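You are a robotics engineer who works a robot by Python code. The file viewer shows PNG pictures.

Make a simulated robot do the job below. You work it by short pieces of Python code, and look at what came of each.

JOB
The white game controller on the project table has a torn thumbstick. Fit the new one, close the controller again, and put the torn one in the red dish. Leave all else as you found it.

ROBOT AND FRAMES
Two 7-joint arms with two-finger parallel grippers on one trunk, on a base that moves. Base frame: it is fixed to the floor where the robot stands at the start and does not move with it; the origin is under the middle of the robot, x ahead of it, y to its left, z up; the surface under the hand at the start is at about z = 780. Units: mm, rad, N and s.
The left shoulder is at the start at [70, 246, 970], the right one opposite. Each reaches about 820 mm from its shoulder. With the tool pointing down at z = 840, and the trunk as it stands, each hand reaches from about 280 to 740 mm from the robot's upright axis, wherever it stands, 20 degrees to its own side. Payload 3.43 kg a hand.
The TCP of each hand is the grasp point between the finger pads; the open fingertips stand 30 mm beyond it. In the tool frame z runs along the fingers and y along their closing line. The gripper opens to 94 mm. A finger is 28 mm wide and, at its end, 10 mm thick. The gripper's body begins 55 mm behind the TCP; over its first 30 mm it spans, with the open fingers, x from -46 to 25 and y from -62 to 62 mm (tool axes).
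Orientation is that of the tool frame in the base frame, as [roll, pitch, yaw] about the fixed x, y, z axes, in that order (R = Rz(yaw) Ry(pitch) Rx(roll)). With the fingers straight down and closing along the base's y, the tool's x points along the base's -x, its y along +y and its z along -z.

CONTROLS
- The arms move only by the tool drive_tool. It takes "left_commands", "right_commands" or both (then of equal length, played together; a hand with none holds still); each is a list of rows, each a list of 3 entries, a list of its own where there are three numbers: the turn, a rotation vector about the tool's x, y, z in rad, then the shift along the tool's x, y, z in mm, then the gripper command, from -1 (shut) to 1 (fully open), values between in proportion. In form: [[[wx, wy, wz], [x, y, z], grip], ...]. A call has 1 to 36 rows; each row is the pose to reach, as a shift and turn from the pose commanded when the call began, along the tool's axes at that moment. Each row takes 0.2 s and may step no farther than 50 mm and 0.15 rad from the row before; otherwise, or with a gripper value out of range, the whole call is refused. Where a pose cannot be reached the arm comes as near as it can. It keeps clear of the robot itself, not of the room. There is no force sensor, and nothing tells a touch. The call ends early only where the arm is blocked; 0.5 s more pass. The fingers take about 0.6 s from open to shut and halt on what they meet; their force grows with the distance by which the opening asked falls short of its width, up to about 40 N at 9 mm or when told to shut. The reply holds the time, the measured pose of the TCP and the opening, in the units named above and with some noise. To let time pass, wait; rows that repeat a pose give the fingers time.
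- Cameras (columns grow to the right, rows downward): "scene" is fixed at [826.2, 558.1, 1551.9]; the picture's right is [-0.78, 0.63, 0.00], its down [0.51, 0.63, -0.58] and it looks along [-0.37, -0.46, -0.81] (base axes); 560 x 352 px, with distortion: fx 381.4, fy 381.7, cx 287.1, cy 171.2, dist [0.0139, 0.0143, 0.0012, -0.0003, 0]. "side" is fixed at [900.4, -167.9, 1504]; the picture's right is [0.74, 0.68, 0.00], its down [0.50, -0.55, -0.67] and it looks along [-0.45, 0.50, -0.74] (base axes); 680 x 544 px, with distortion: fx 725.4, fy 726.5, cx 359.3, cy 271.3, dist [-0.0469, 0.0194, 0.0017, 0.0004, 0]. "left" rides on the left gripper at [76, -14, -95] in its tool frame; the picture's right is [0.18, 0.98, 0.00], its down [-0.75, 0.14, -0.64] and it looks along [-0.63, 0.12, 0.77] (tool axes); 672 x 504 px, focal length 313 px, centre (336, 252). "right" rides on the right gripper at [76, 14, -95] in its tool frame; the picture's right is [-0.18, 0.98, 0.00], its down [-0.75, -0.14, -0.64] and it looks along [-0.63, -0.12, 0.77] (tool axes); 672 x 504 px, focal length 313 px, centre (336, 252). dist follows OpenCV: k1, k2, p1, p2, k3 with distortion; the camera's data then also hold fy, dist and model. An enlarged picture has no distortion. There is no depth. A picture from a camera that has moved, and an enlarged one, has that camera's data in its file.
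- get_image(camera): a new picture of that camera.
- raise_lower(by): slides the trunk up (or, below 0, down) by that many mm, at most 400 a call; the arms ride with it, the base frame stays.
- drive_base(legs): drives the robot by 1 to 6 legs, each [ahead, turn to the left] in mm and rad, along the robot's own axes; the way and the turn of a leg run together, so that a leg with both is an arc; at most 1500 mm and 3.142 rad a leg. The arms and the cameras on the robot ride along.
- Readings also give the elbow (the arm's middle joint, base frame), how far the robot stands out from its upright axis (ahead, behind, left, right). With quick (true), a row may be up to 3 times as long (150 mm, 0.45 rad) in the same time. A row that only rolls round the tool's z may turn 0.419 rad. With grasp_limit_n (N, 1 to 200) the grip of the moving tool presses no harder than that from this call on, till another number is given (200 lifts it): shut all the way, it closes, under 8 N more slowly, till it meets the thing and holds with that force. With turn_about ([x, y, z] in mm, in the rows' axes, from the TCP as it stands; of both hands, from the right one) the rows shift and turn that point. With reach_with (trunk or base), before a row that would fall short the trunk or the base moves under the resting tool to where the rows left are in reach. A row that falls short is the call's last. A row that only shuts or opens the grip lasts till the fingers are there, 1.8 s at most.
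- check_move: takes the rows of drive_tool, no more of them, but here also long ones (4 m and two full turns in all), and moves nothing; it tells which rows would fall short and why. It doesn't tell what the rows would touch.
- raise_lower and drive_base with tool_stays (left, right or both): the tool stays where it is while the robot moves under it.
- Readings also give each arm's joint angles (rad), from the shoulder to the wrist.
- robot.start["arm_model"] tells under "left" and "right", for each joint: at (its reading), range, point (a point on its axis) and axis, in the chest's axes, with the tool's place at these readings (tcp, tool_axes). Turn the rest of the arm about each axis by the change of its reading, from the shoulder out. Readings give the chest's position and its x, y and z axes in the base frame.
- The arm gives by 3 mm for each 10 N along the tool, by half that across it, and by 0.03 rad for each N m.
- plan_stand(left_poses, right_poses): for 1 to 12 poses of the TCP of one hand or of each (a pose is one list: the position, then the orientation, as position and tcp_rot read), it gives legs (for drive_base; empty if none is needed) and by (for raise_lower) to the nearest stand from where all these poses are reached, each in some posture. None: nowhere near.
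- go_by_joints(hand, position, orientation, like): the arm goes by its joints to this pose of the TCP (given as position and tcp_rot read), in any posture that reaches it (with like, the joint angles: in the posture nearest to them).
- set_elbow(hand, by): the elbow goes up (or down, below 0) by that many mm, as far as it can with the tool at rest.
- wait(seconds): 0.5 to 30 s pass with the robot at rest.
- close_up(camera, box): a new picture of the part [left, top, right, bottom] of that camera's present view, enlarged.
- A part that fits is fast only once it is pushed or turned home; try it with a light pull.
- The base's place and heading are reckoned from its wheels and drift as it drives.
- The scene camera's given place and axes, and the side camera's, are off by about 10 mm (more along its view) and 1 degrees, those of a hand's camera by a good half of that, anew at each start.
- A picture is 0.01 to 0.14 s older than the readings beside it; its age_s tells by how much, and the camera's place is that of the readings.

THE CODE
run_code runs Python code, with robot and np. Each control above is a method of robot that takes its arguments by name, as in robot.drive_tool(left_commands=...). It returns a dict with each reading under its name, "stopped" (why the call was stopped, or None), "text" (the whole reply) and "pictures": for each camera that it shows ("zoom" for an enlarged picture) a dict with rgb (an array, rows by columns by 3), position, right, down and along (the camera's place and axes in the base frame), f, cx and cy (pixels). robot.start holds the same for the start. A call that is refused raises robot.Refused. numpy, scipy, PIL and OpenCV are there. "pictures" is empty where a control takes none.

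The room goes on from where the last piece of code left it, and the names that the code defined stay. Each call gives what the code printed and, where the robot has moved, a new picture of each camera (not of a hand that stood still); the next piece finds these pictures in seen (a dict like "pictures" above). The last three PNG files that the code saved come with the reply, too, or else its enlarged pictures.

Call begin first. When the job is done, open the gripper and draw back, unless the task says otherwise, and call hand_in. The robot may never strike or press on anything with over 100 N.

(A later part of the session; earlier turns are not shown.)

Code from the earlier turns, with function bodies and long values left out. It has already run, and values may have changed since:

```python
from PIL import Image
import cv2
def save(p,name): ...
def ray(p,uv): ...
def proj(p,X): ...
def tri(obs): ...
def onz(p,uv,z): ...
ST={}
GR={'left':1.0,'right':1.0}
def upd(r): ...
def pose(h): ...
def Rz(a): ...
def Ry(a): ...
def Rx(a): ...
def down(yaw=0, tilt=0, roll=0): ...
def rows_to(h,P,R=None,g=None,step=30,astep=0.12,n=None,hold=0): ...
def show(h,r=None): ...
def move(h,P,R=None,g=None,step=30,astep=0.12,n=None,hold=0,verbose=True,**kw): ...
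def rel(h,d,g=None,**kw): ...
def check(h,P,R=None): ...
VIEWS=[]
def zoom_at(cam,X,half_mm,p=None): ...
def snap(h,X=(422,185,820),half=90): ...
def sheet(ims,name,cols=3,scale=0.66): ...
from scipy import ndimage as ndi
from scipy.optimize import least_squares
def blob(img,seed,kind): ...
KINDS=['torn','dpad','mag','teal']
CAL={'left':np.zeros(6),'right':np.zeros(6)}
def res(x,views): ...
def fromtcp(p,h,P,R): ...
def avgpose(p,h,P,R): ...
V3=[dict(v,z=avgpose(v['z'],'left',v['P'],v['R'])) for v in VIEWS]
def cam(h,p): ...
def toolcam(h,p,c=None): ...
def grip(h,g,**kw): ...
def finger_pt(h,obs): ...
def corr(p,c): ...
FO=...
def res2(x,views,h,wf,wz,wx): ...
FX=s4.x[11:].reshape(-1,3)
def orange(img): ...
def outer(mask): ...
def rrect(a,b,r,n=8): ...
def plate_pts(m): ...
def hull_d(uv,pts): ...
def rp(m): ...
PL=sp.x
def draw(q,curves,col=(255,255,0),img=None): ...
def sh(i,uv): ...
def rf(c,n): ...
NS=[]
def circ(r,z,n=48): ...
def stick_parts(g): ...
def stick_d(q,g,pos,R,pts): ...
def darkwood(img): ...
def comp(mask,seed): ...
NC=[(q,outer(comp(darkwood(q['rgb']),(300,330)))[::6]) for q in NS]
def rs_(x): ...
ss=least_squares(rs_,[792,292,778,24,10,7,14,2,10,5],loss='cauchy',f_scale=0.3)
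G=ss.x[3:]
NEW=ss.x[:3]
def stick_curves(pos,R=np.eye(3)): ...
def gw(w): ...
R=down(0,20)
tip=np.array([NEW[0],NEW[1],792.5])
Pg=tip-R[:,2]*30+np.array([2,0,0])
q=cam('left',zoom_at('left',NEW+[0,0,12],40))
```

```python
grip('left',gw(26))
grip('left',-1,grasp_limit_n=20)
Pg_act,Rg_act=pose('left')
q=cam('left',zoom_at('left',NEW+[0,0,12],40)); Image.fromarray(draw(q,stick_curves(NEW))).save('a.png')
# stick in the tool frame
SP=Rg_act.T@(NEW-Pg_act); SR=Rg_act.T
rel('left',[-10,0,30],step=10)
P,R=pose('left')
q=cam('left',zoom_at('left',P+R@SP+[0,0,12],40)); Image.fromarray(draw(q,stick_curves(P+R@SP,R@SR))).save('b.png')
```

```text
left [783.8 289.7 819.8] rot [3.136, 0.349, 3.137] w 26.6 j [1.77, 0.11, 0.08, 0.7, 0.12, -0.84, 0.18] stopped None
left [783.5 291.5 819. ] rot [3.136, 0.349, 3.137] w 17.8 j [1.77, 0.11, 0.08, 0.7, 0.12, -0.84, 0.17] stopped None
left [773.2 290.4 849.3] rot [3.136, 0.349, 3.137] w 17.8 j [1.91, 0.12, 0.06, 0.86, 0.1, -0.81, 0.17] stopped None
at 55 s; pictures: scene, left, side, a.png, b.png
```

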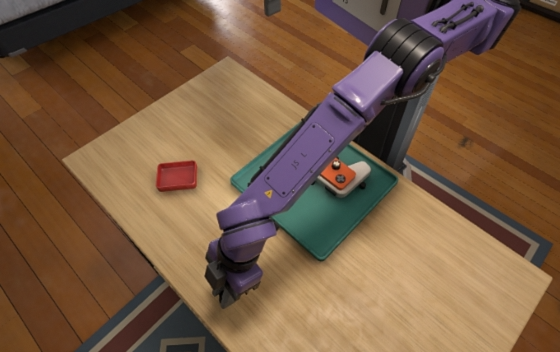

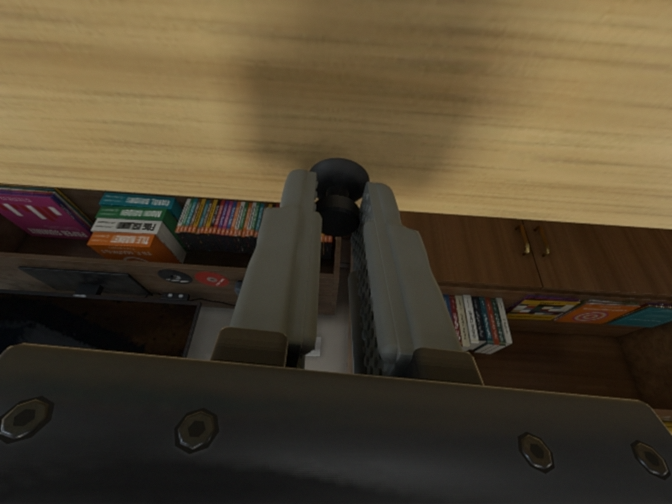

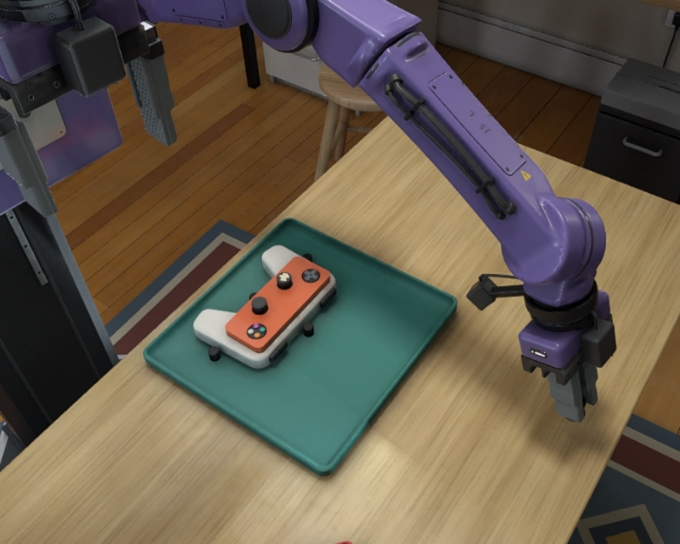

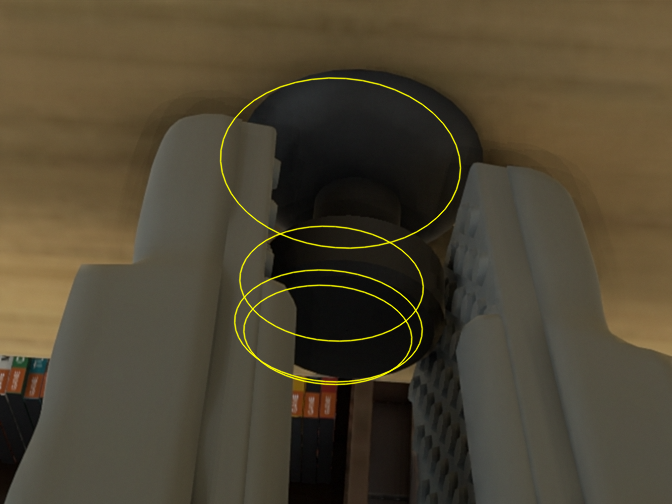

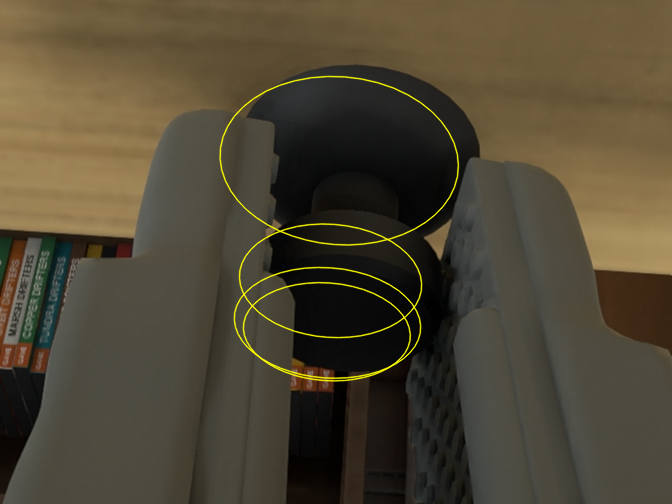

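```python
move('left',[660,300,930],down(0,20))
r=upd(robot.drive_base(legs=[[-55,0]])); print(r['text'])
R=down(-45,110)
t=check('left',[640,200,980],R)
if 'every' in t:
    move('left',[640,200,980],R)
    P,R=pose('left')
    p=robot.get_image(camera='side')['pictures']['side']
    save(zoom_at('side',P+R@SP,40,corr(p,CAL['side'])),'a.png')
```

```text
left [660.3 300.7 930.4] rot [3.139, 0.348, 3.139] w 17.8 j [2.46, 0.15, -0.02, 1.61, 0.03, -0.58, 0.11] stopped None
time: 58.6
left_position: [607.4, 301.1, 929.2]
left_tcp_rot: [3.139, 0.343, 3.139]
left_grip_width: 17.8
left_joint angles: [2.461, 0.145, -0.024, 1.607, 0.03, -0.585, 0.115]
left_elbow: [274.1, 287.1, 1303.7]
right_position: [423.2, 3.7, 1191.7]
right_tcp_rot: [-3.141, -0.001, 3.138]
right_grip_width: 94.0
right_joint angles: [2.423, 0.229, 1.335, 1.403, 1.662, 2.11, -2.733]
right_elbow: [260.8, -283.4, 1312.6]
trunk travel left (down, up): [-680.0, 160.0]
robot x, y, heading: [-1.0, 0.7, 0.0]
stands out: [633.0, 272.0, 349.0, 354.0]
chest position: [-0.6, 0.5, 1102.5]
chest axes: [[1.0, -0.0003, -0.0018], [0.0003, 1.0, -0.0002], [0.0018, 0.0002, 1.0]]
left [640 200 980] every row is in reach
left [639.1 196.6 983.6] rot [0.012, 1.221, -0.769] w 17.8 j [1.54, 0.95, 1.08, 1.56, -2.07, 1.03, -0.08] stopped None
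at 62 s; pictures: scene, right, left, side, a.png
```

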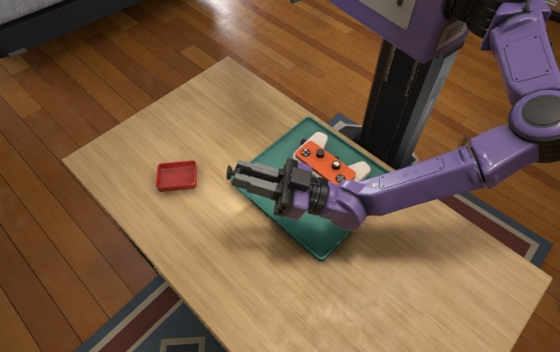

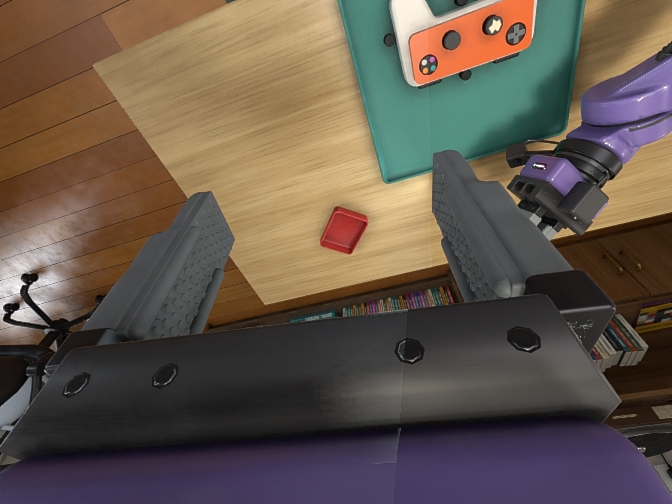

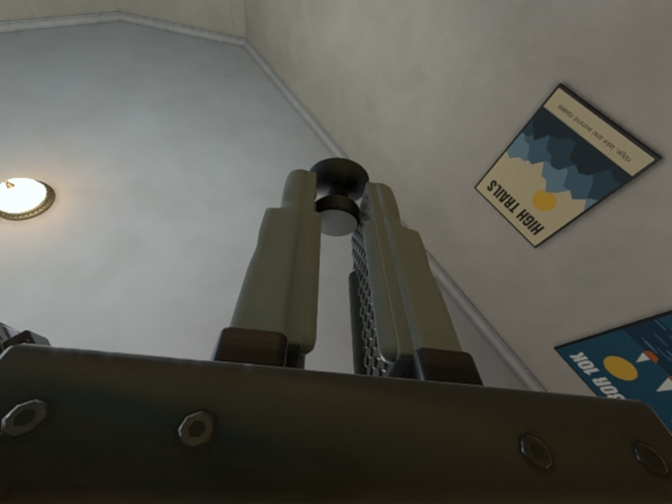

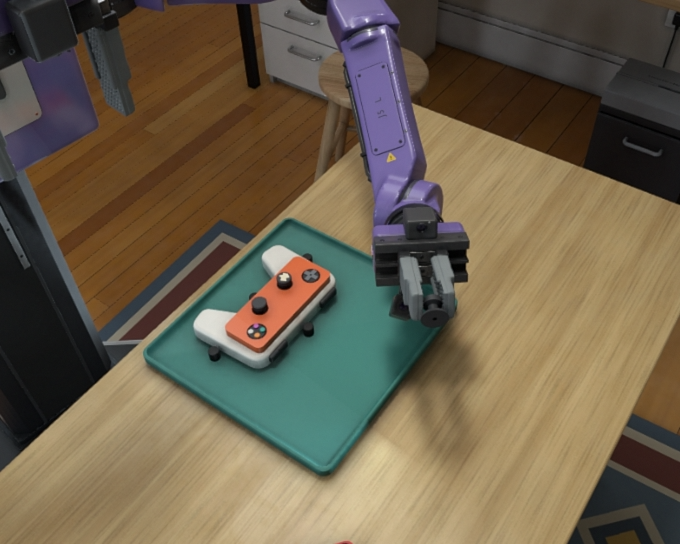

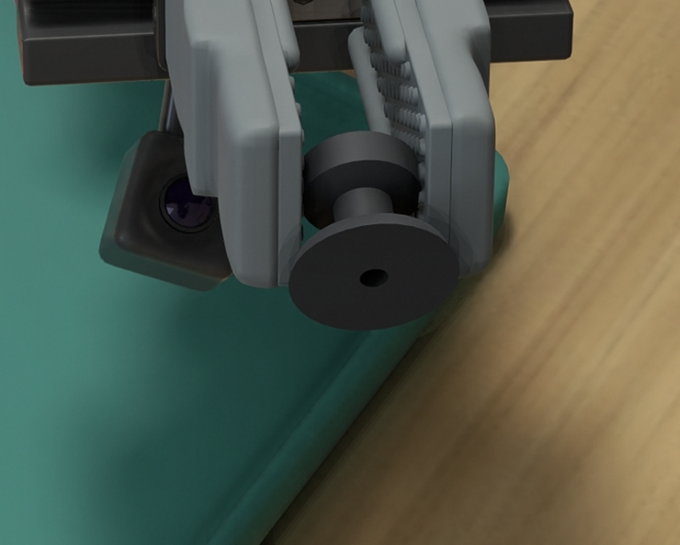

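```python
SP[1]=0
R=down(0,20)
check('left',[600,380,930],R)
move('left',[600,380,930],R)
PARK=np.array([540,410,779.5])
Pp=PARK-R@SP
check('left',Pp+[0,0,25],R)
move('left',Pp+[0,0,25],R)
move('left',Pp+[0,0,6],R,step=10)
print(Pp)
P,R_=pose('left')
q=cam('left',zoom_at('left',P+R_@SP+[0,0,12],40)); Image.fromarray(draw(q,stick_curves(P+R_@SP,R_@SR))).save('b.png')
```

```text
left [600 380 930] every row is in reach
left [600.1 383.8 929.9] rot [3.141, 0.351, 3.136] w 17.8 j [2.47, 0.41, -0.02, 1.56, -0.2, -0.64, 0.11] stopped None
left [532. 410. 844.] every row is in reach
left [532.2 409.7 843.6] rot [-3.14, 0.34, -3.139] w 17.8 j [2.44, 0.49, -0.14, 1.78, -0.34, -0.32, -0.01] stopped None
left [530.3 410.  824.8] rot [-3.141, 0.353, -3.14] w 17.8 j [2.39, 0.5, -0.14, 1.78, -0.35, -0.26, -0.03] stopped None
[531.51 410.   818.99]
at 68 s; pictures: scene, left, side, b.png
```

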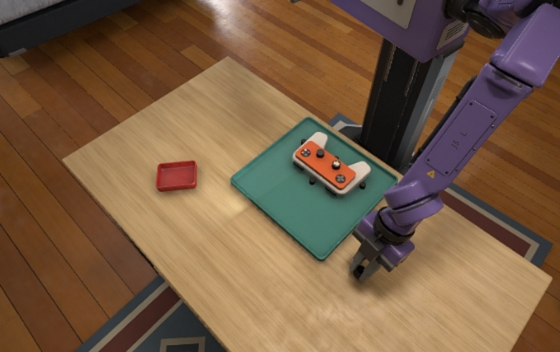

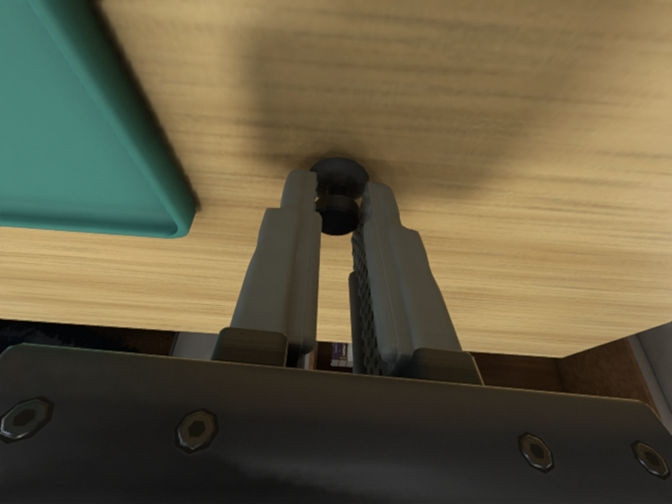

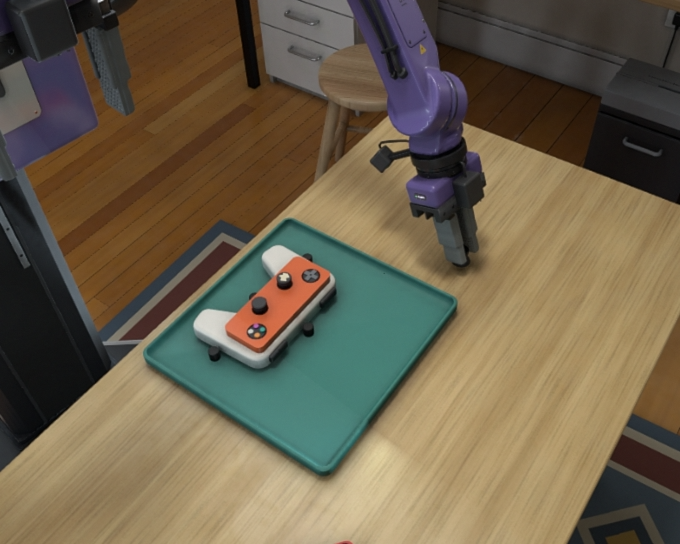

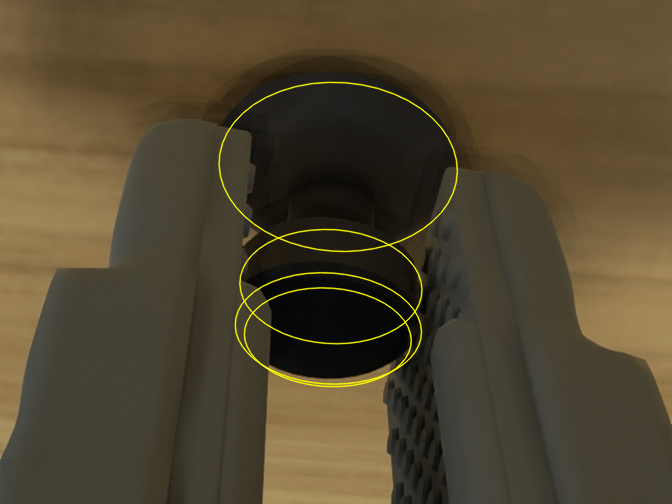

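```python
def nudge(h,d,n=2,g=None,w=(0,0,0),hold=0,verbose=True,**kw):
    # relative move in base axes, from the commanded pose
    R=pose(h)[1]; d=R.T@np.array(d,float); w=R.T@np.radians(np.array(w,float))
    if g is not None: GR[h]=g
    rows=[[(w*i/n).tolist(),(d*i/n).tolist(),float(GR[h])] for i in range(1,n+1)]
    r=upd(robot.drive_tool(**{h+'_commands':rows+[rows[-1]]*hold},**kw))
    if verbose: show(h)
    if r['stopped']: print('STOPPED',r['text'])
    return r
nudge('left',[0,0,-5],n=4)
grip('left',gw(24)); grip('left',gw(45))
nudge('left',[-8,0,45],n=4)
q=cam('left',zoom_at('left',PARK+[0,0,12],40)); Image.fromarray(draw(q,stick_curves(PARK))).save('b.png')
move('left',[500,420,930],down(0,0))
```

```text
left [531.7 409.3 819.6] rot [-3.141, 0.353, -3.14] w 17.8 j [2.37, 0.5, -0.13, 1.77, -0.36, -0.25, -0.03] stopped None
left [531.7 409.3 819.5] rot [-3.141, 0.353, -3.14] w 23.9 j [2.37, 0.5, -0.13, 1.77, -0.36, -0.25, -0.03] stopped None
left [531.9 409.5 819.3] rot [-3.14, 0.353, -3.14] w 44.9 j [2.37, 0.5, -0.13, 1.77, -0.36, -0.25, -0.03] stopped None
left [520.8 409.1 865.4] rot [-3.14, 0.353, -3.138] w 44.9 j [2.53, 0.48, -0.18, 1.85, -0.33, -0.32, -0.02] stopped None
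left [501.2 420.5 929.1] rot [3.139, 0.004, 3.138] w 44.9 j [2.59, 0.43, -0.16, 1.66, -0.08, -1.02, 0.13] stopped None
at 74 s; pictures: scene, left, side, b.png
```

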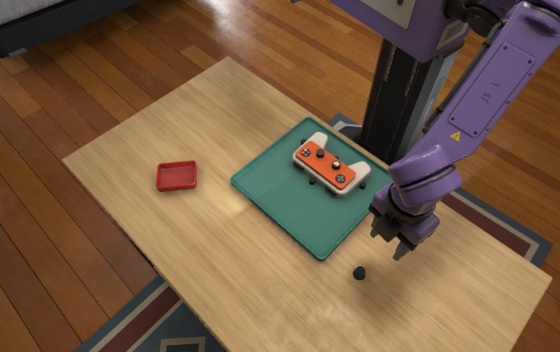

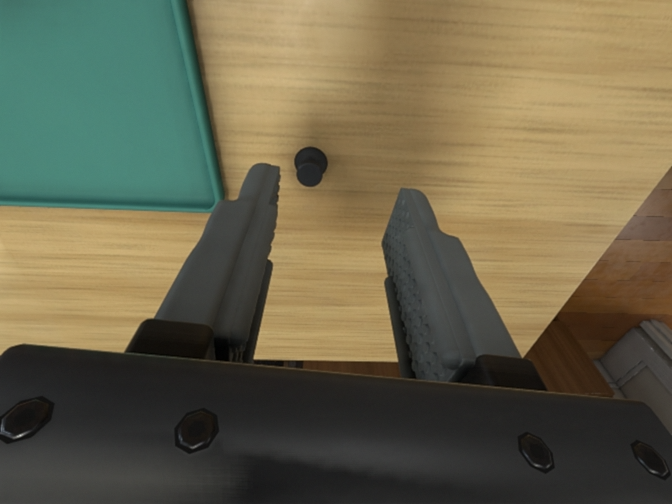

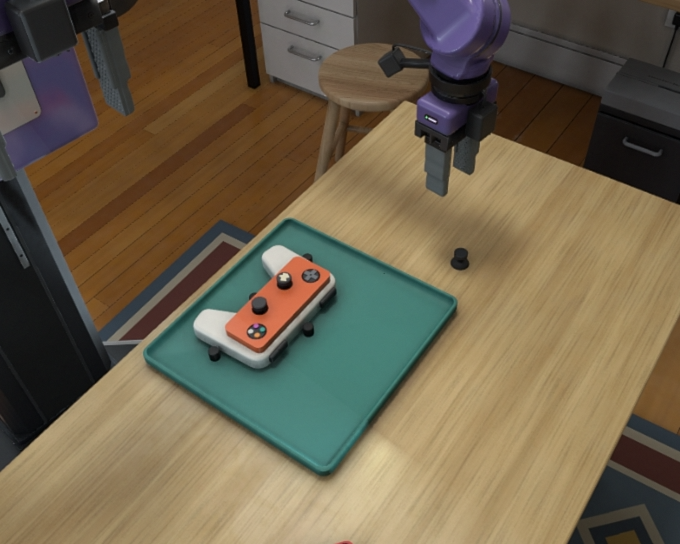

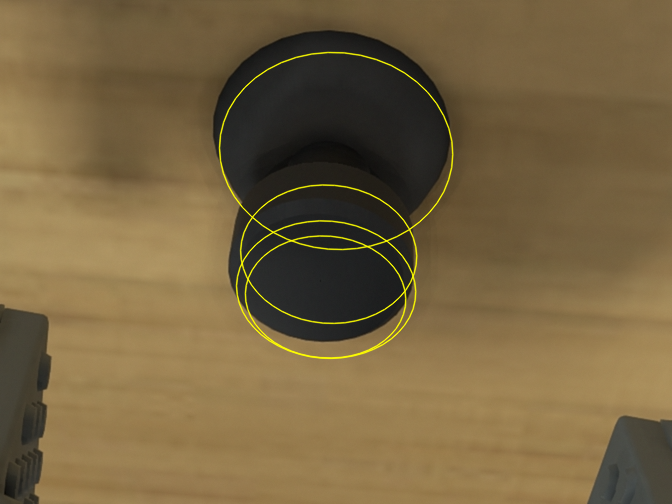

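```python
move('left',[470,490,980],down(0,0))
nL=len(VIEWS)
poses=[([430,170,930],down(0,-10)),([425,185,900],down(-35,0)),([430,190,905],down(-82,-18)),([430,200,960],down(-82,0)),([430,190,905],down(-130,-10)),([435,180,910],down(-165,0)),([445,180,905],down(-82,0,-15)),([415,180,905],down(-82,0,15)),([430,180,895],down(-82,0))]
for P,R in poses:
    t=check('right',P,R)
    if 'every row' in t:
        move('right',P,R); snap('right')
sheet([v['z']['rgb'] for v in VIEWS[nL:]],'a.png')
```

```text
left [470.2 490.7 981.4] rot [3.139, 0.002, 3.138] w 44.9 j [2.77, 0.53, -0.29, 1.62, -0.09, -1.2, 0.06] stopped None
right [430 170 930] every row is in reach
right [428.8 169.6 925.7] rot [3.139, -0.175, -3.14] w 94.0 j [1.84, -0.3, 1.26, 1.03, 1.64, 1.73, -2.46] stopped None
right [425 185 900] every row is in reach
right [425.4 185.6 900.4] rot [-3.14, 0.003, 2.529] w 94.0 j [1.85, -0.33, 1.21, 1.12, 1.57, 1.55, -1.64] stopped None
right [430 190 905] every row is in reach
right [429.4 189.5 903.8] rot [3.139, -0.318, 1.708] w 94.0 j [1.74, -0.1, 1.34, 1.33, 1.56, 1.26, -0.71] stopped None
right [430 200 960] every row is in reach
right [431.1 200.5 961.1] rot [-3.135, 0.005, 1.711] w 94.0 j [1.81, -0.36, 1.44, 0.99, 1.29, 1.85, -0.98] stopped None
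right [430 190 905] every row is in reach
right [429.9 189.9 905.4] rot [-3.141, -0.177, 0.879] w 94.0 j [1.62, -0.18, 1.48, 1.3, 1.07, 1.61, 0.13] stopped None
right [435 180 910] every row is in reach
right [435.9 180.2 908.7] rot [3.138, -0.002, 0.263] w 94.0 j [1.63, -0.26, 1.5, 1.11, 1.08, 1.84, 0.53] stopped None
right [445 180 905] every row is in reach
right [443.5 180.  906.6] rot [-2.88, -0.003, 1.709] w 94.0 j [1.56, -0.41, 1.53, 0.71, 1.11, 2.07, -1.28] stopped None
right [415 180 905] every row is in reach
right [416.3 179.9 904.5] rot [2.883, 0.001, 1.707] w 94.0 j [1.59, -0.19, 1.53, 1.4, 0.77, 1.81, -0.67] stopped None
right [430 180 895] every row is in reach
right [429.8 177.9 897.4] rot [3.139, -0.003, 1.713] w 94.0 j [1.55, -0.25, 1.56, 1.14, 0.95, 1.88, -0.92] stopped None
at 100 s; pictures: scene, right, left, side, a.png
```

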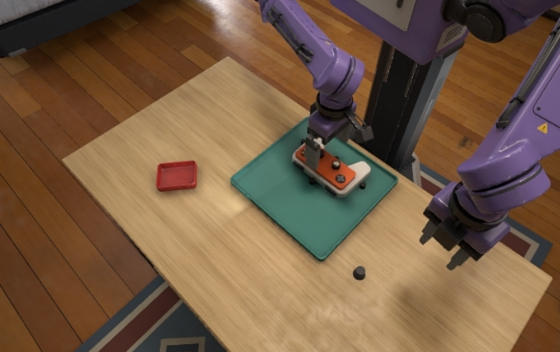

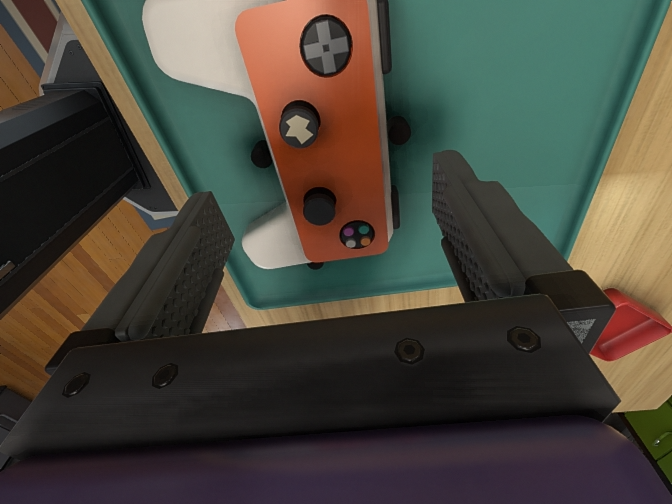

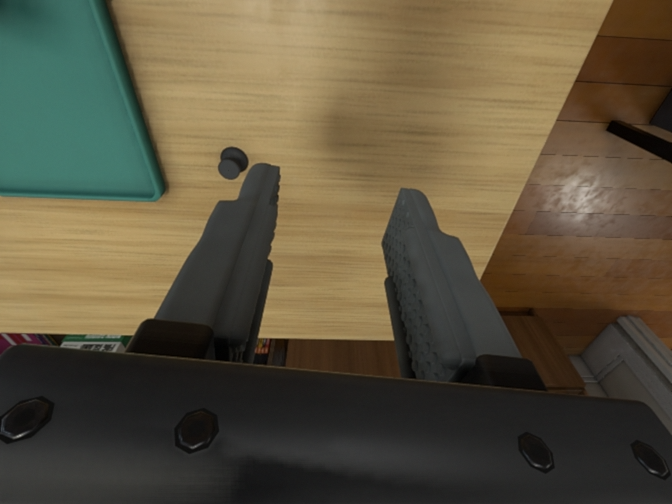

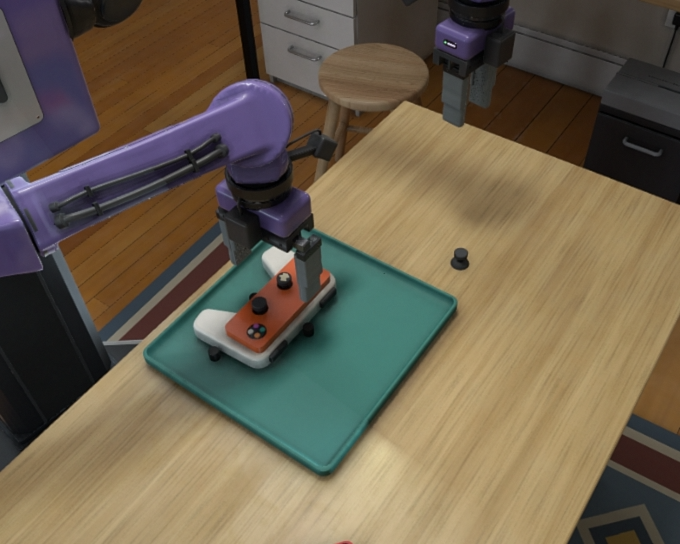

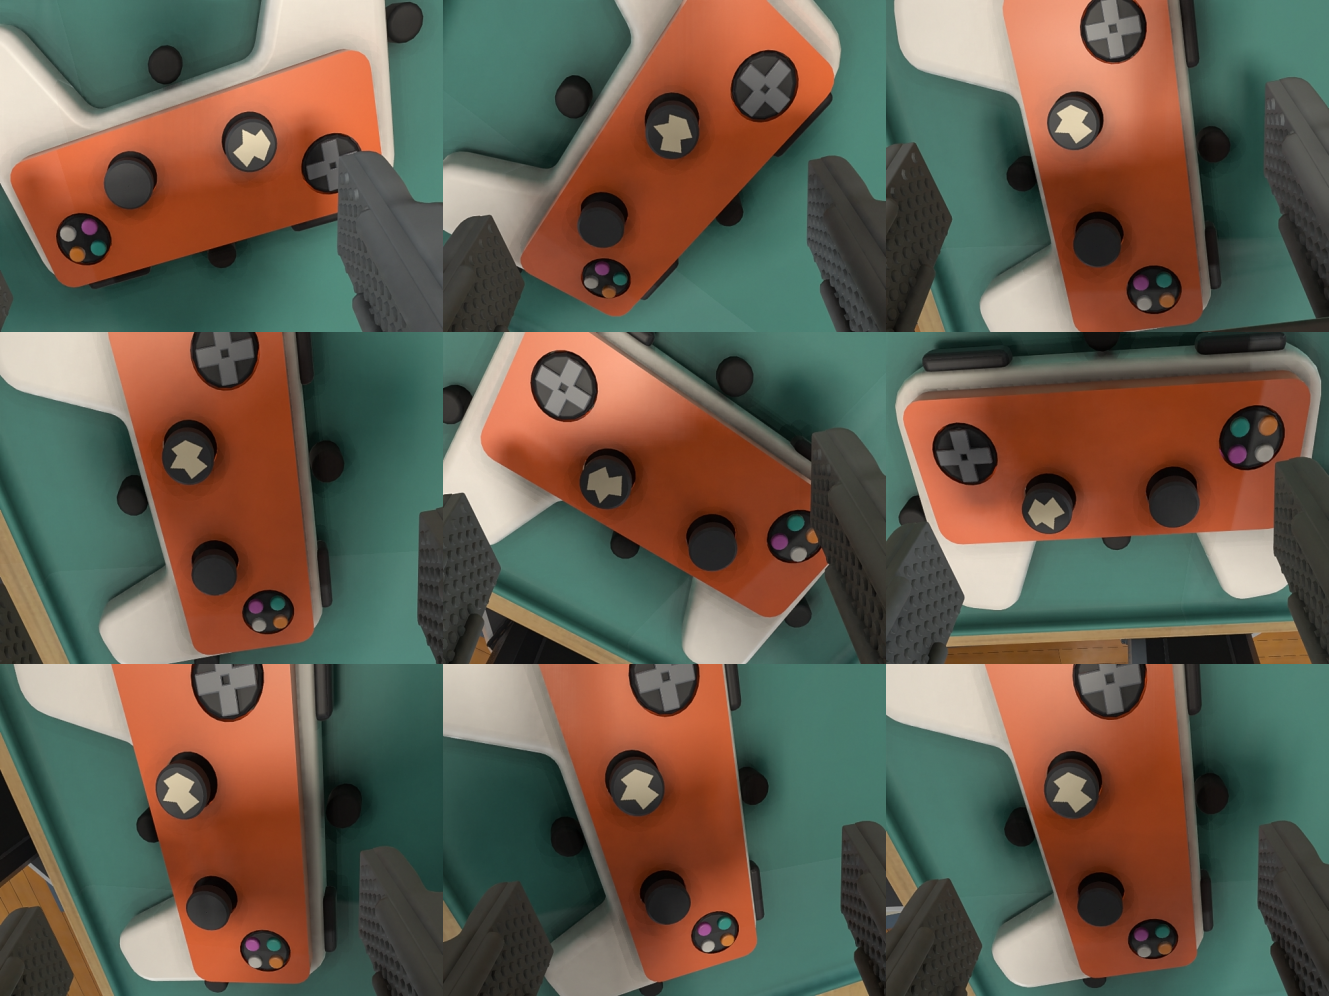

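```python
seeds=[[(253,147),(332,165),(90,227),(99,249)],[(672,131),(766,90),(602,269),(621,277)],[(1073,123),(1113,28),(1141,284),(1164,280)],
[(188,459),(225,353),(256,607),(277,603)],[(604,485),(564,388),(780,543),(795,523)],[(1046,511),(964,457),(1237,455),(1240,427)],
[(179,793),(226,679),(252,945),(274,944)],[(637,790),(665,677),(705,930),(725,924)],[(1071,792),(1110,679),(1141,935),(1162,933)]]
for i,(v,sd) in enumerate(zip(VIEWS[nL:],seeds)):
    v['f']={}
    for k,s_ in zip(KINDS,sd):
        if i==0 and k=='dpad': continue
        uv=((s_[0]-443*(i%3))*672/443,(s_[1]-332*(i//3))*504/332)
        c,a=blob(v['z']['rgb'],uv,k); v['f'][k]=c
        print(i,k,np.round(uv),np.round(c,1),a,end=' | ')
    print()
FVR=[]
for g in [1,0.3]:
    grip('right',g)
    z=robot.close_up(camera='right',box=[168,100,504,352])['pictures']['zoom']
    FVR.append((ST['right_grip_width'],z)); save(z,'f%d.png'%len(FVR))
grip('right',gw(80))
```

```text
0 torn [384. 223.] [382.9 222.8] 1859 | 0 mag [137. 345.] [135.1 344.5] 462 | 0 teal [150. 378.] [148.5 376.5] 404 | 
1 torn [347. 199.] [349.8 202.3] 1911 | 1 dpad [490. 137.] [488.  135.2] 104 | 1 mag [241. 408.] [240.9 407.8] 334 | 1 teal [270. 421.] [268.  423.7] 303 | 
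2 torn [284. 187.] [283.8 186.4] 1910 | 2 dpad [344.  43.] [344.   42.9] 149 | 2 mag [387. 431.] [386.3 429.6] 417 | 2 teal [422. 425.] [421.2 425.4] 404 | 
3 torn [285. 193.] [285.4 191.7] 1807 | 3 dpad [341.  32.] [340.6  32.4] 138 | 3 mag [388. 417.] [387.5 416.9] 362 | 3 teal [420. 411.] [420.5 412. ] 356 | 
4 torn [244. 232.] [244.6 230.8] 1683 | 4 dpad [184.  85.] [181.8  84.9] 129 | 4 mag [511. 320.] [510.2 318.6] 476 | 4 teal [534. 290.] [534.8 290. ] 472 | 
5 torn [243. 272.] [241.4 274.3] 1513 | 5 dpad [118. 190.] [118.3 189.8] 79 | 5 mag [532. 187.] [533. 186.] 590 | 5 teal [537. 144.] [537.1 145.1] 634 | 
6 torn [272. 196.] [273.2 193.9] 1931 | 6 dpad [343.  23.] [341.2  24. ] 169 | 6 mag [382. 427.] [382.4 425.9] 321 | 6 teal [416. 425.] [414.7 425.9] 331 | 
7 torn [294. 191.] [296.7 187.8] 2023 | 7 dpad [337.  20.] [337.4  18.9] 152 | 7 mag [397. 404.] [396.3 402.7] 318 | 7 teal [428. 395.] [426.6 393.6] 303 | 
8 torn [281. 194.] [281.2 192.7] 2022 | 8 dpad [340.  23.] [339.   22.2] 172 | 8 mag [387. 411.] [386.7 410.7] 330 | 8 teal [419. 408.] [418.9 406.2] 322 | 
right [429.6 178.3 897.5] rot [3.137, -0.003, 1.713] w 94.0 j [1.55, -0.25, 1.56, 1.14, 0.95, 1.88, -0.92] stopped None
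right [429.8 180.2 895.9] rot [3.137, -0.001, 1.713] w 61.0 j [1.55, -0.26, 1.56, 1.14, 0.95, 1.88, -0.92] stopped None
right [429.3 179.7 895.7] rot [3.137, -0.001, 1.713] w 80.2 j [1.55, -0.25, 1.56, 1.14, 0.95, 1.88, -0.92] stopped None
at 103 s; pictures: scene, right, side, f1.png, f2.png
```

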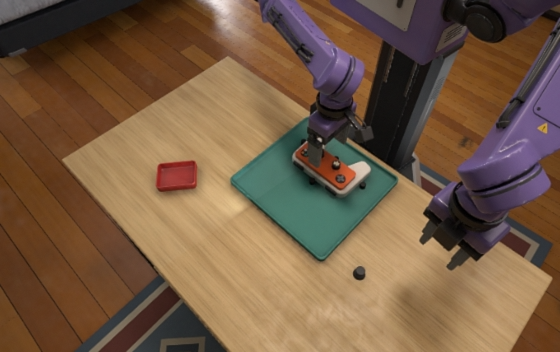

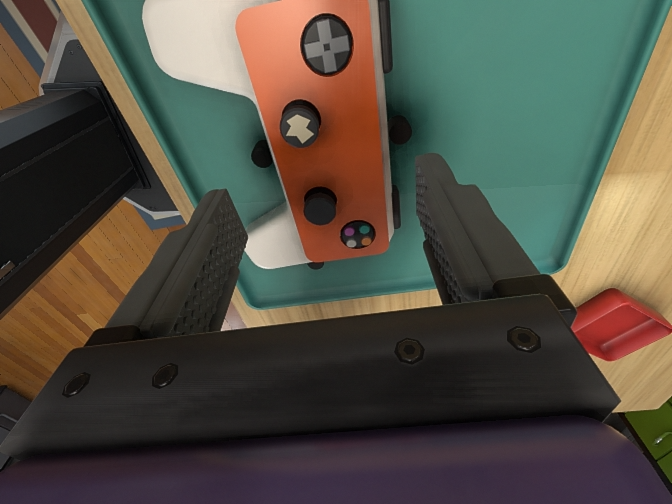

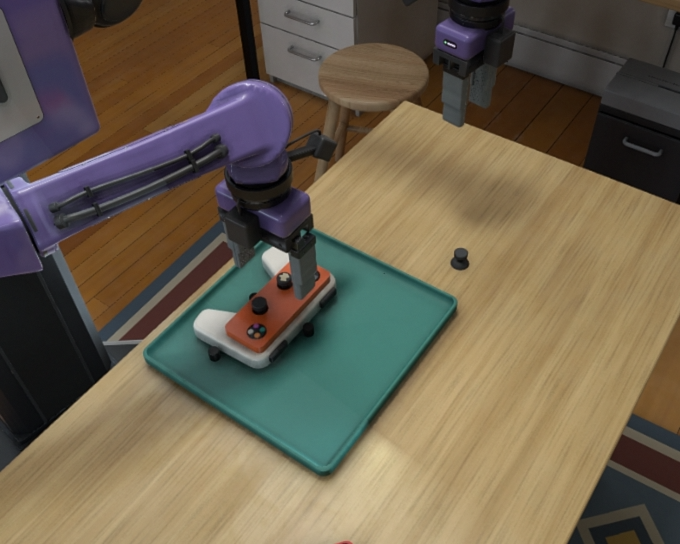

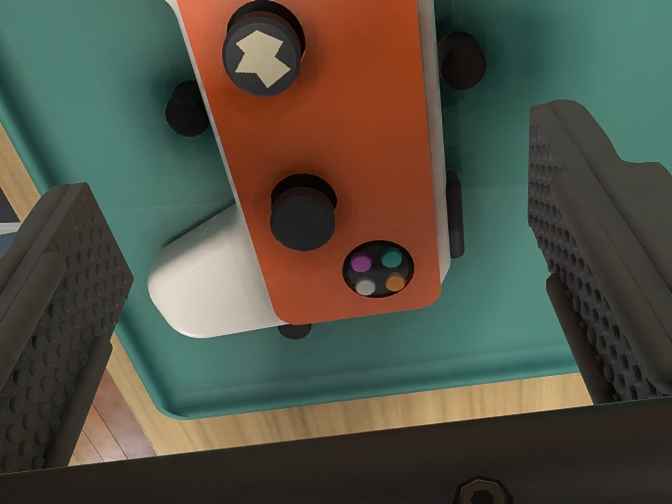

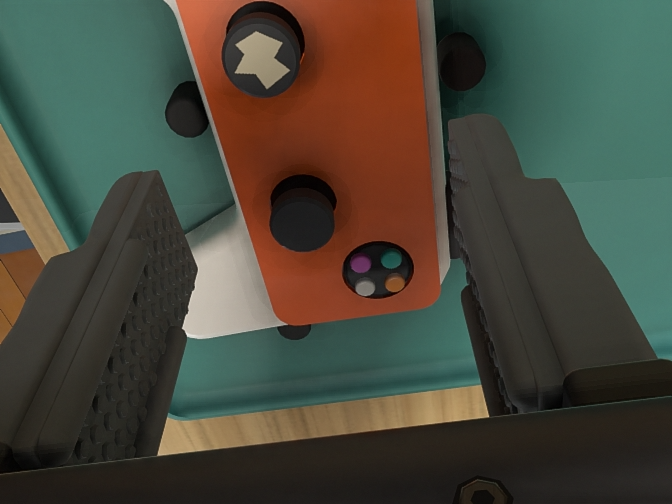

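```python
FO['right']=[(FVR[0],(87,182),-1,1),(FVR[1],(158,170),-1,1),(FVR[0],(530,107),1,1),(FVR[1],(448,121),1,1),(FVR[0],(133,280),-1,-1),(FVR[1],(197,270),-1,-1),(FVR[0],(528,224),1,-1)]
VR=[dict(v,z=avgpose(v['z'],'right',v['P'],v['R'])) for v in VIEWS[nL:]]
x1=np.r_[np.zeros(7),13.7,0,30,1,FX.ravel()]
for wf,wz,wx in [(100,0,0),(100,0,3),(100,1,3)]:
    s6=least_squares(res2,x1,args=(VR,'right',wf,wz,wx)); print((wf,wz,wx),s6.x[:7],s6.x[7:11],s6.x[11:14],'cost',round(s6.cost,2),s6.fun[:70].std()*2,s6.fun[70:84].std())
CAL['right']=s6.x[:7]; FXR=s6.x[11:].reshape(-1,3); print(FXR-FX)
PC=[(corr(v['z'],CAL['right']),outer(orange(v['z']['rgb']))[::6]) for v in VR]
sp=least_squares(rp,PL,loss='cauchy',f_scale=0.4); PLR=sp.x; print(PL,PLR,np.median(abs(sp.fun)))
```

```text
(100, 0, 0) [ 4.17  1.82  6.42 -0.34  0.55 -0.35  0.  ] [14.05 -2.21 31.77  1.14] [418.32 201.34 837.94] cost 1.92 0.411907989888486 0.18910278328113655
(100, 0, 3) [ 3.16  1.6   4.43 -0.46  0.79 -0.27  0.  ] [13.88 -0.02 28.67  0.59] [417.97 201.68 837.27] cost 2.15 0.4321453376336994 0.2026585356420006
(100, 1, 3) [ 3.19  0.59  4.64 -0.63  0.78 -0.24  0.  ] [13.95 -0.05 29.83  0.77] [417.97 201.78 836.46] cost 2.26 0.4352832974839967 0.20002084495221042
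[[ 0.21 -0.5   1.72]
 [-0.05 -1.1   2.17]
 [ 0.19  0.79  2.8 ]
 [ 0.02  0.72  2.74]]
[430.68 179.1    7.89  29.08  72.33   8.36 822.54 812.53] [431.01 179.11   8.08  28.5   71.03   7.46 825.47 819.98] 0.2892225806288845
at 103 s; pictures: none, as the robot has not moved
```

```python
def resJ(x,wf):
    cl,cr=x[:7],x[7:14]; fg=x[14:18]; off=x[18:21]; X=x[21:].reshape(-1,3)
    Xr=(X-[430,180,0])@Rz(off[2]).T+[430+off[0],180+off[1],0]
    return np.r_[res2(np.r_[cl,fg,X.ravel()],V3,'left',wf,0.3,3),res2(np.r_[cr,fg,Xr.ravel()],VR,'right',wf,0.3,3)]
for wf in [100,0.3]:
    sj=least_squares(resJ,np.r_[CAL['left'],CAL['right'],13.8,0,30,1,0,0,0,FX.ravel()],args=(wf,))
    print(sj.x[:7],sj.x[7:14],sj.x[14:18],sj.x[18:21],sj.cost); print(sj.x[21:].reshape(-1,3))
    if wf==100: sj0=sj
CAL['left']=sj0.x[:7]; CAL['right']=sj0.x[7:14]; off=sj0.x[18:21]
FX0=sj0.x[21:].reshape(-1,3); FX=(FX0-[430,180,0])@Rz(off[2]).T+[430+off[0],180+off[1],0]
PC=[(corr(v['z'],CAL['right']),outer(orange(v['z']['rgb']))[::6]) for v in VR]
sp=least_squares(rp,PL,loss='cauchy',f_scale=0.4); PLR=sp.x
PC=[(corr(v['z'],CAL['left']),outer(orange(v['z']['rgb']))[::6]) for v in V3]
sp=least_squares(rp,PL,loss='cauchy',f_scale=0.4); PLL=sp.x; print(PLL,PLR)
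```

```text
[-1.35 -0.74 18.2   0.78  0.65  0.15 -0.  ] [ 3.32  2.13  3.41 -0.25  0.73 -0.26  0.  ] [13.82 -0.   28.96  1.  ] [ 0.13 -0.31  0.24] 4.328235619974171
[[417.79 202.26 836.19]
 [432.41 233.23 825.2 ]
 [441.43 131.79 824.86]
 [451.3  133.13 824.93]]
[-1.4  -0.97 19.11  0.7   0.67  0.15 -0.6 ] [ 3.31  2.08  3.45 -0.26  0.73 -0.26  0.  ] [13.81 -0.   28.99  0.98] [ 0.12 -0.29  0.24] 4.29119459296634
[[417.79 202.25 836.19]
 [432.41 233.23 825.24]
 [441.45 131.75 824.87]
 [451.33 133.1  824.94]]
[430.66 179.2    7.9   28.89  71.98   8.42 824.19 813.25] [430.92 179.24   8.07  28.82  71.66   7.62 824.95 819.88]
at 103 s; pictures: none, as the robot has not moved
```

```python
PL=np.array([430.85,179.1,8.05,28.85,71.9,8.2,824.3,813.5])
RP=down(PL[2]-90,0)
move('right',[PL[0],PL[1],865],RP,g=gw(76),step=15)
def locate(h,kinds=KINDS,useplate=True,out=None):
    p=robot.get_image(camera=h)['pictures'][h]; q=cam(h,p); obs=[]
    for k,X in zip(KINDS,FX):
        if k not in kinds: continue
        uv=proj(q,X)
        if not(12<uv[0]<660 and 8<uv[1]<490): continue
        z=cam(h,zoom_at(h,X,30 if k!='torn' else 45,q))
        try:
            c,a=blob(cv2.resize(z['rgb'],None,fx=0.5,fy=0.5,interpolation=cv2.INTER_AREA),proj(z,X)/2,k); obs.append((z,X,np.array(c)*2+0.5,k,a))
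        except Exception as e: print(k,e)
    c=outer(orange(p['rgb']))[::3]
    def r_(x):
        T=lambda X:(X-[PL[0],PL[1],820])@Rz(x[3]).T+[PL[0],PL[1],820]+x[:3]
        o=[(proj(z,T(X))-uv)*((X-z['position'])@z['along'])/z['f'] for z,X,uv,k,a in obs]
        if useplate:
            P=T(plate_pts(PL)); o.append((hull_d(proj(q,P),c)+0.5)*((P.mean(0)-q['position'])@q['along'])/q['f']*0.3)
        o.append([x[2]*0.3]); return np.concatenate(o)
    s=least_squares(r_,np.zeros(4),loss='cauchy',f_scale=0.3)
    P,R=pose(h)
    print('controller offset as seen',s.x,'res',s.fun[:2*len(obs)],[(o[3],int(o[4])) for o in obs],'TCP rel. plate centre',P-s.x[:3]-[PL[0],PL[1],0])
    if out:
        Pp=(plate_pts(PL)-[PL[0],PL[1],820])@Rz(s.x[3]).T+[PL[0],PL[1],820]+s.x[:3]
        z=cam(h,robot.close_up(camera=h,box=[140,20,532,314])['pictures']['zoom'])
        Image.fromarray(draw(z,[Pp[:32],Pp[32:]])).save(out)
    return s.x
d=locate('right',out='a.png')
```

```text
right [430.2 178.7 863.4] rot [3.137, -0.001, 1.713] w 76.3 j [1.49, -0.26, 1.52, 1.12, 0.94, 1.83, -0.9] stopped None
controller offset as seen [-0.03 -0.76 -1.08  0.09] res [ 0.39  0.14  0.2  -0.09  0.26  0.03  0.35 -0.31] [('torn', 1330), ('dpad', 247), ('mag', 814), ('teal', 703)] TCP rel. plate centre [ -0.62   0.36 864.48]
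at 104 s; pictures: scene, right, side, a.png
```

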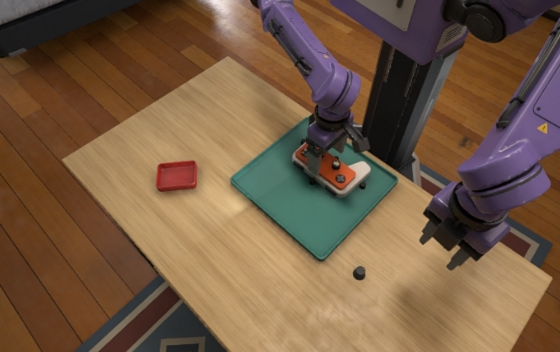

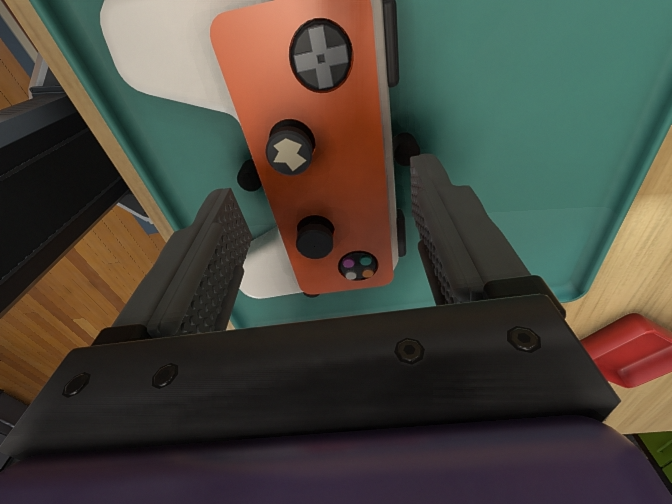

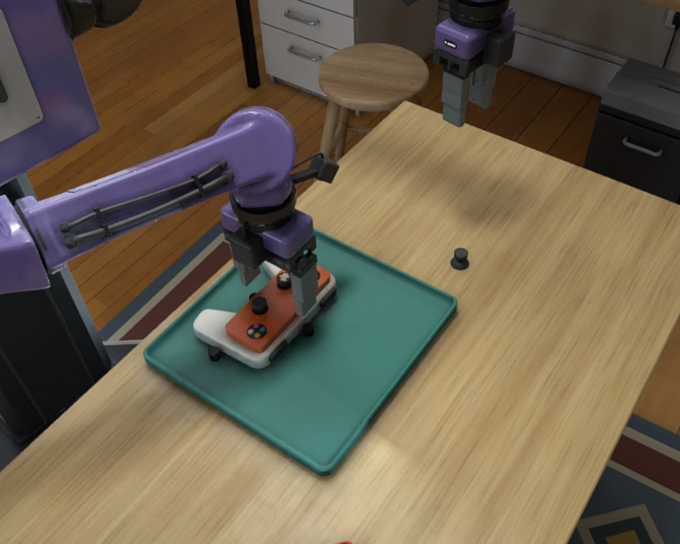

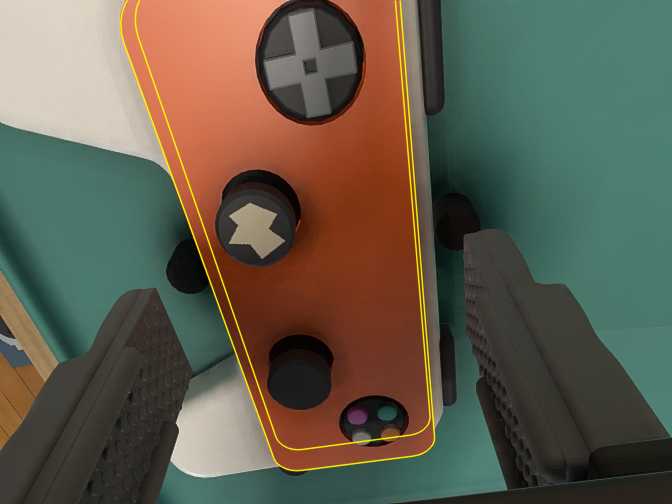

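```python
nudge('right',[0.5,-0.3,-19],n=5,hold=1)
d=locate('right',out='a.png')
def sidezoom(name,box=(225,245,345,341),camera='side'):
    z=robot.close_up(camera=camera,box=list(box))['pictures']['zoom']; save(z,name); return corr(z,CAL[camera])
sidezoom('b.png',(235,260,349,351))
sidezoom('c.png',(280,135,374,194),'scene')
```

```text
right [430.5 178.4 845.9] rot [3.137, -0.001, 1.713] w 76.3 j [1.46, -0.26, 1.5, 1.11, 0.92, 1.79, -0.89] stopped None
controller offset as seen [ 0.19 -0.24 -0.09  0.06] res [ 0.42  0.08  0.21 -0.11  0.21 -0.18  0.26 -0.5 ] [('torn', 1298), ('dpad', 237), ('mag', 867), ('teal', 738)] TCP rel. plate centre [ -0.54  -0.46 845.99]
at 105 s; pictures: scene, right, side, a.png, b.png, c.png
```

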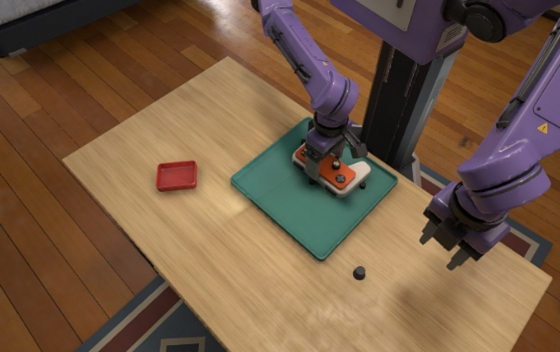

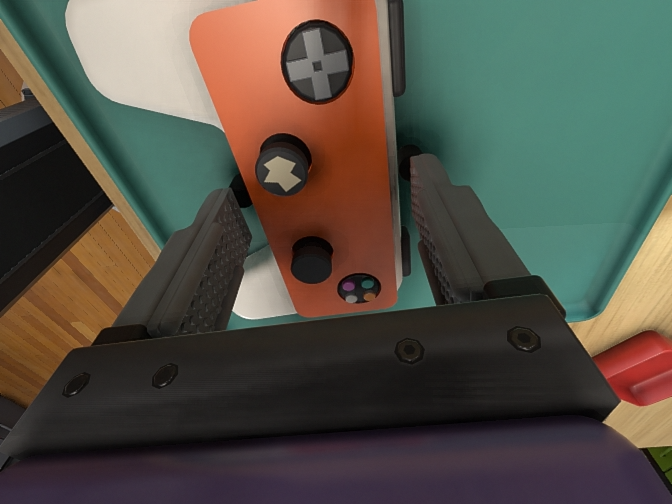

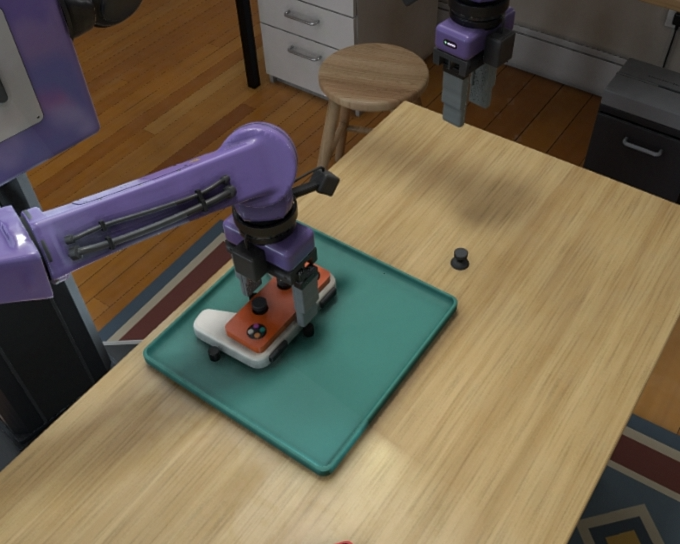

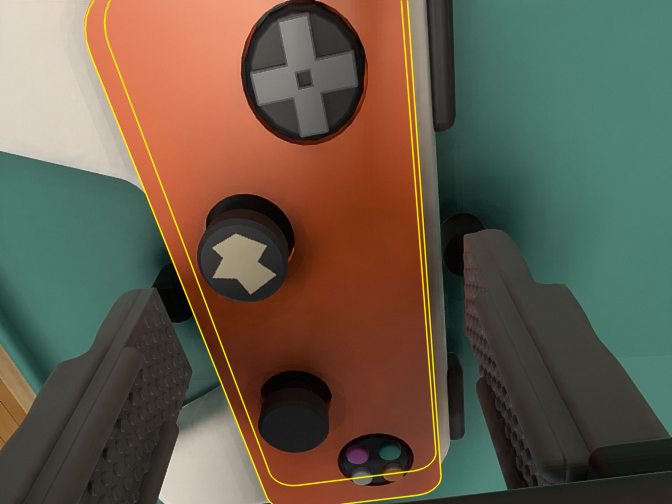

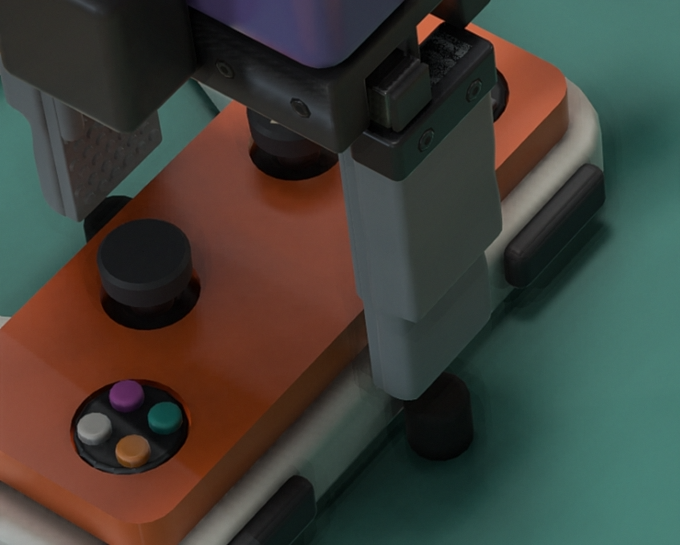

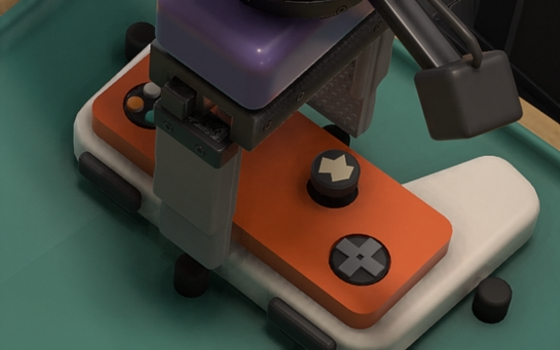

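```python
nudge('right',[0.3,0.2,-1],n=1,hold=1)
grip('right',gw(64))
grip('right',-1,grasp_limit_n=25)
d=locate('right',out='a.png')
PGRIP=pose('right'); REF_full=robot.get_image(camera='right')['pictures']['right']
REFZ=robot.close_up(camera='right',box=[140,20,532,314])['pictures']['zoom']
REFS=sidezoom('b.png',(215,275,329,366))
REFC=sidezoom('c.png',(280,138,374,197),'scene')
```

```text
right [430.8 178.4 845.6] rot [3.137, -0.001, 1.713] w 76.3 j [1.45, -0.26, 1.5, 1.11, 0.92, 1.79, -0.89] stopped None
right [431.  178.6 845.3] rot [3.141, 0.0, 1.712] w 63.8 j [1.45, -0.26, 1.5, 1.1, 0.93, 1.79, -0.9] stopped None
right [430.8 178.8 845.8] rot [-3.14, 0.0, 1.712] w 57.9 j [1.46, -0.27, 1.5, 1.1, 0.93, 1.8, -0.9] stopped None
controller offset as seen [-0.16 -0.17  0.29  0.11] res [ 0.42  0.1   0.21 -0.14  0.33 -0.43  0.31 -0.51] [('torn', 1277), ('dpad', 243), ('mag', 753), ('teal', 701)] TCP rel. plate centre [  0.11  -0.13 845.51]
at 107 s; pictures: scene, right, side, a.png, b.png, c.png
```

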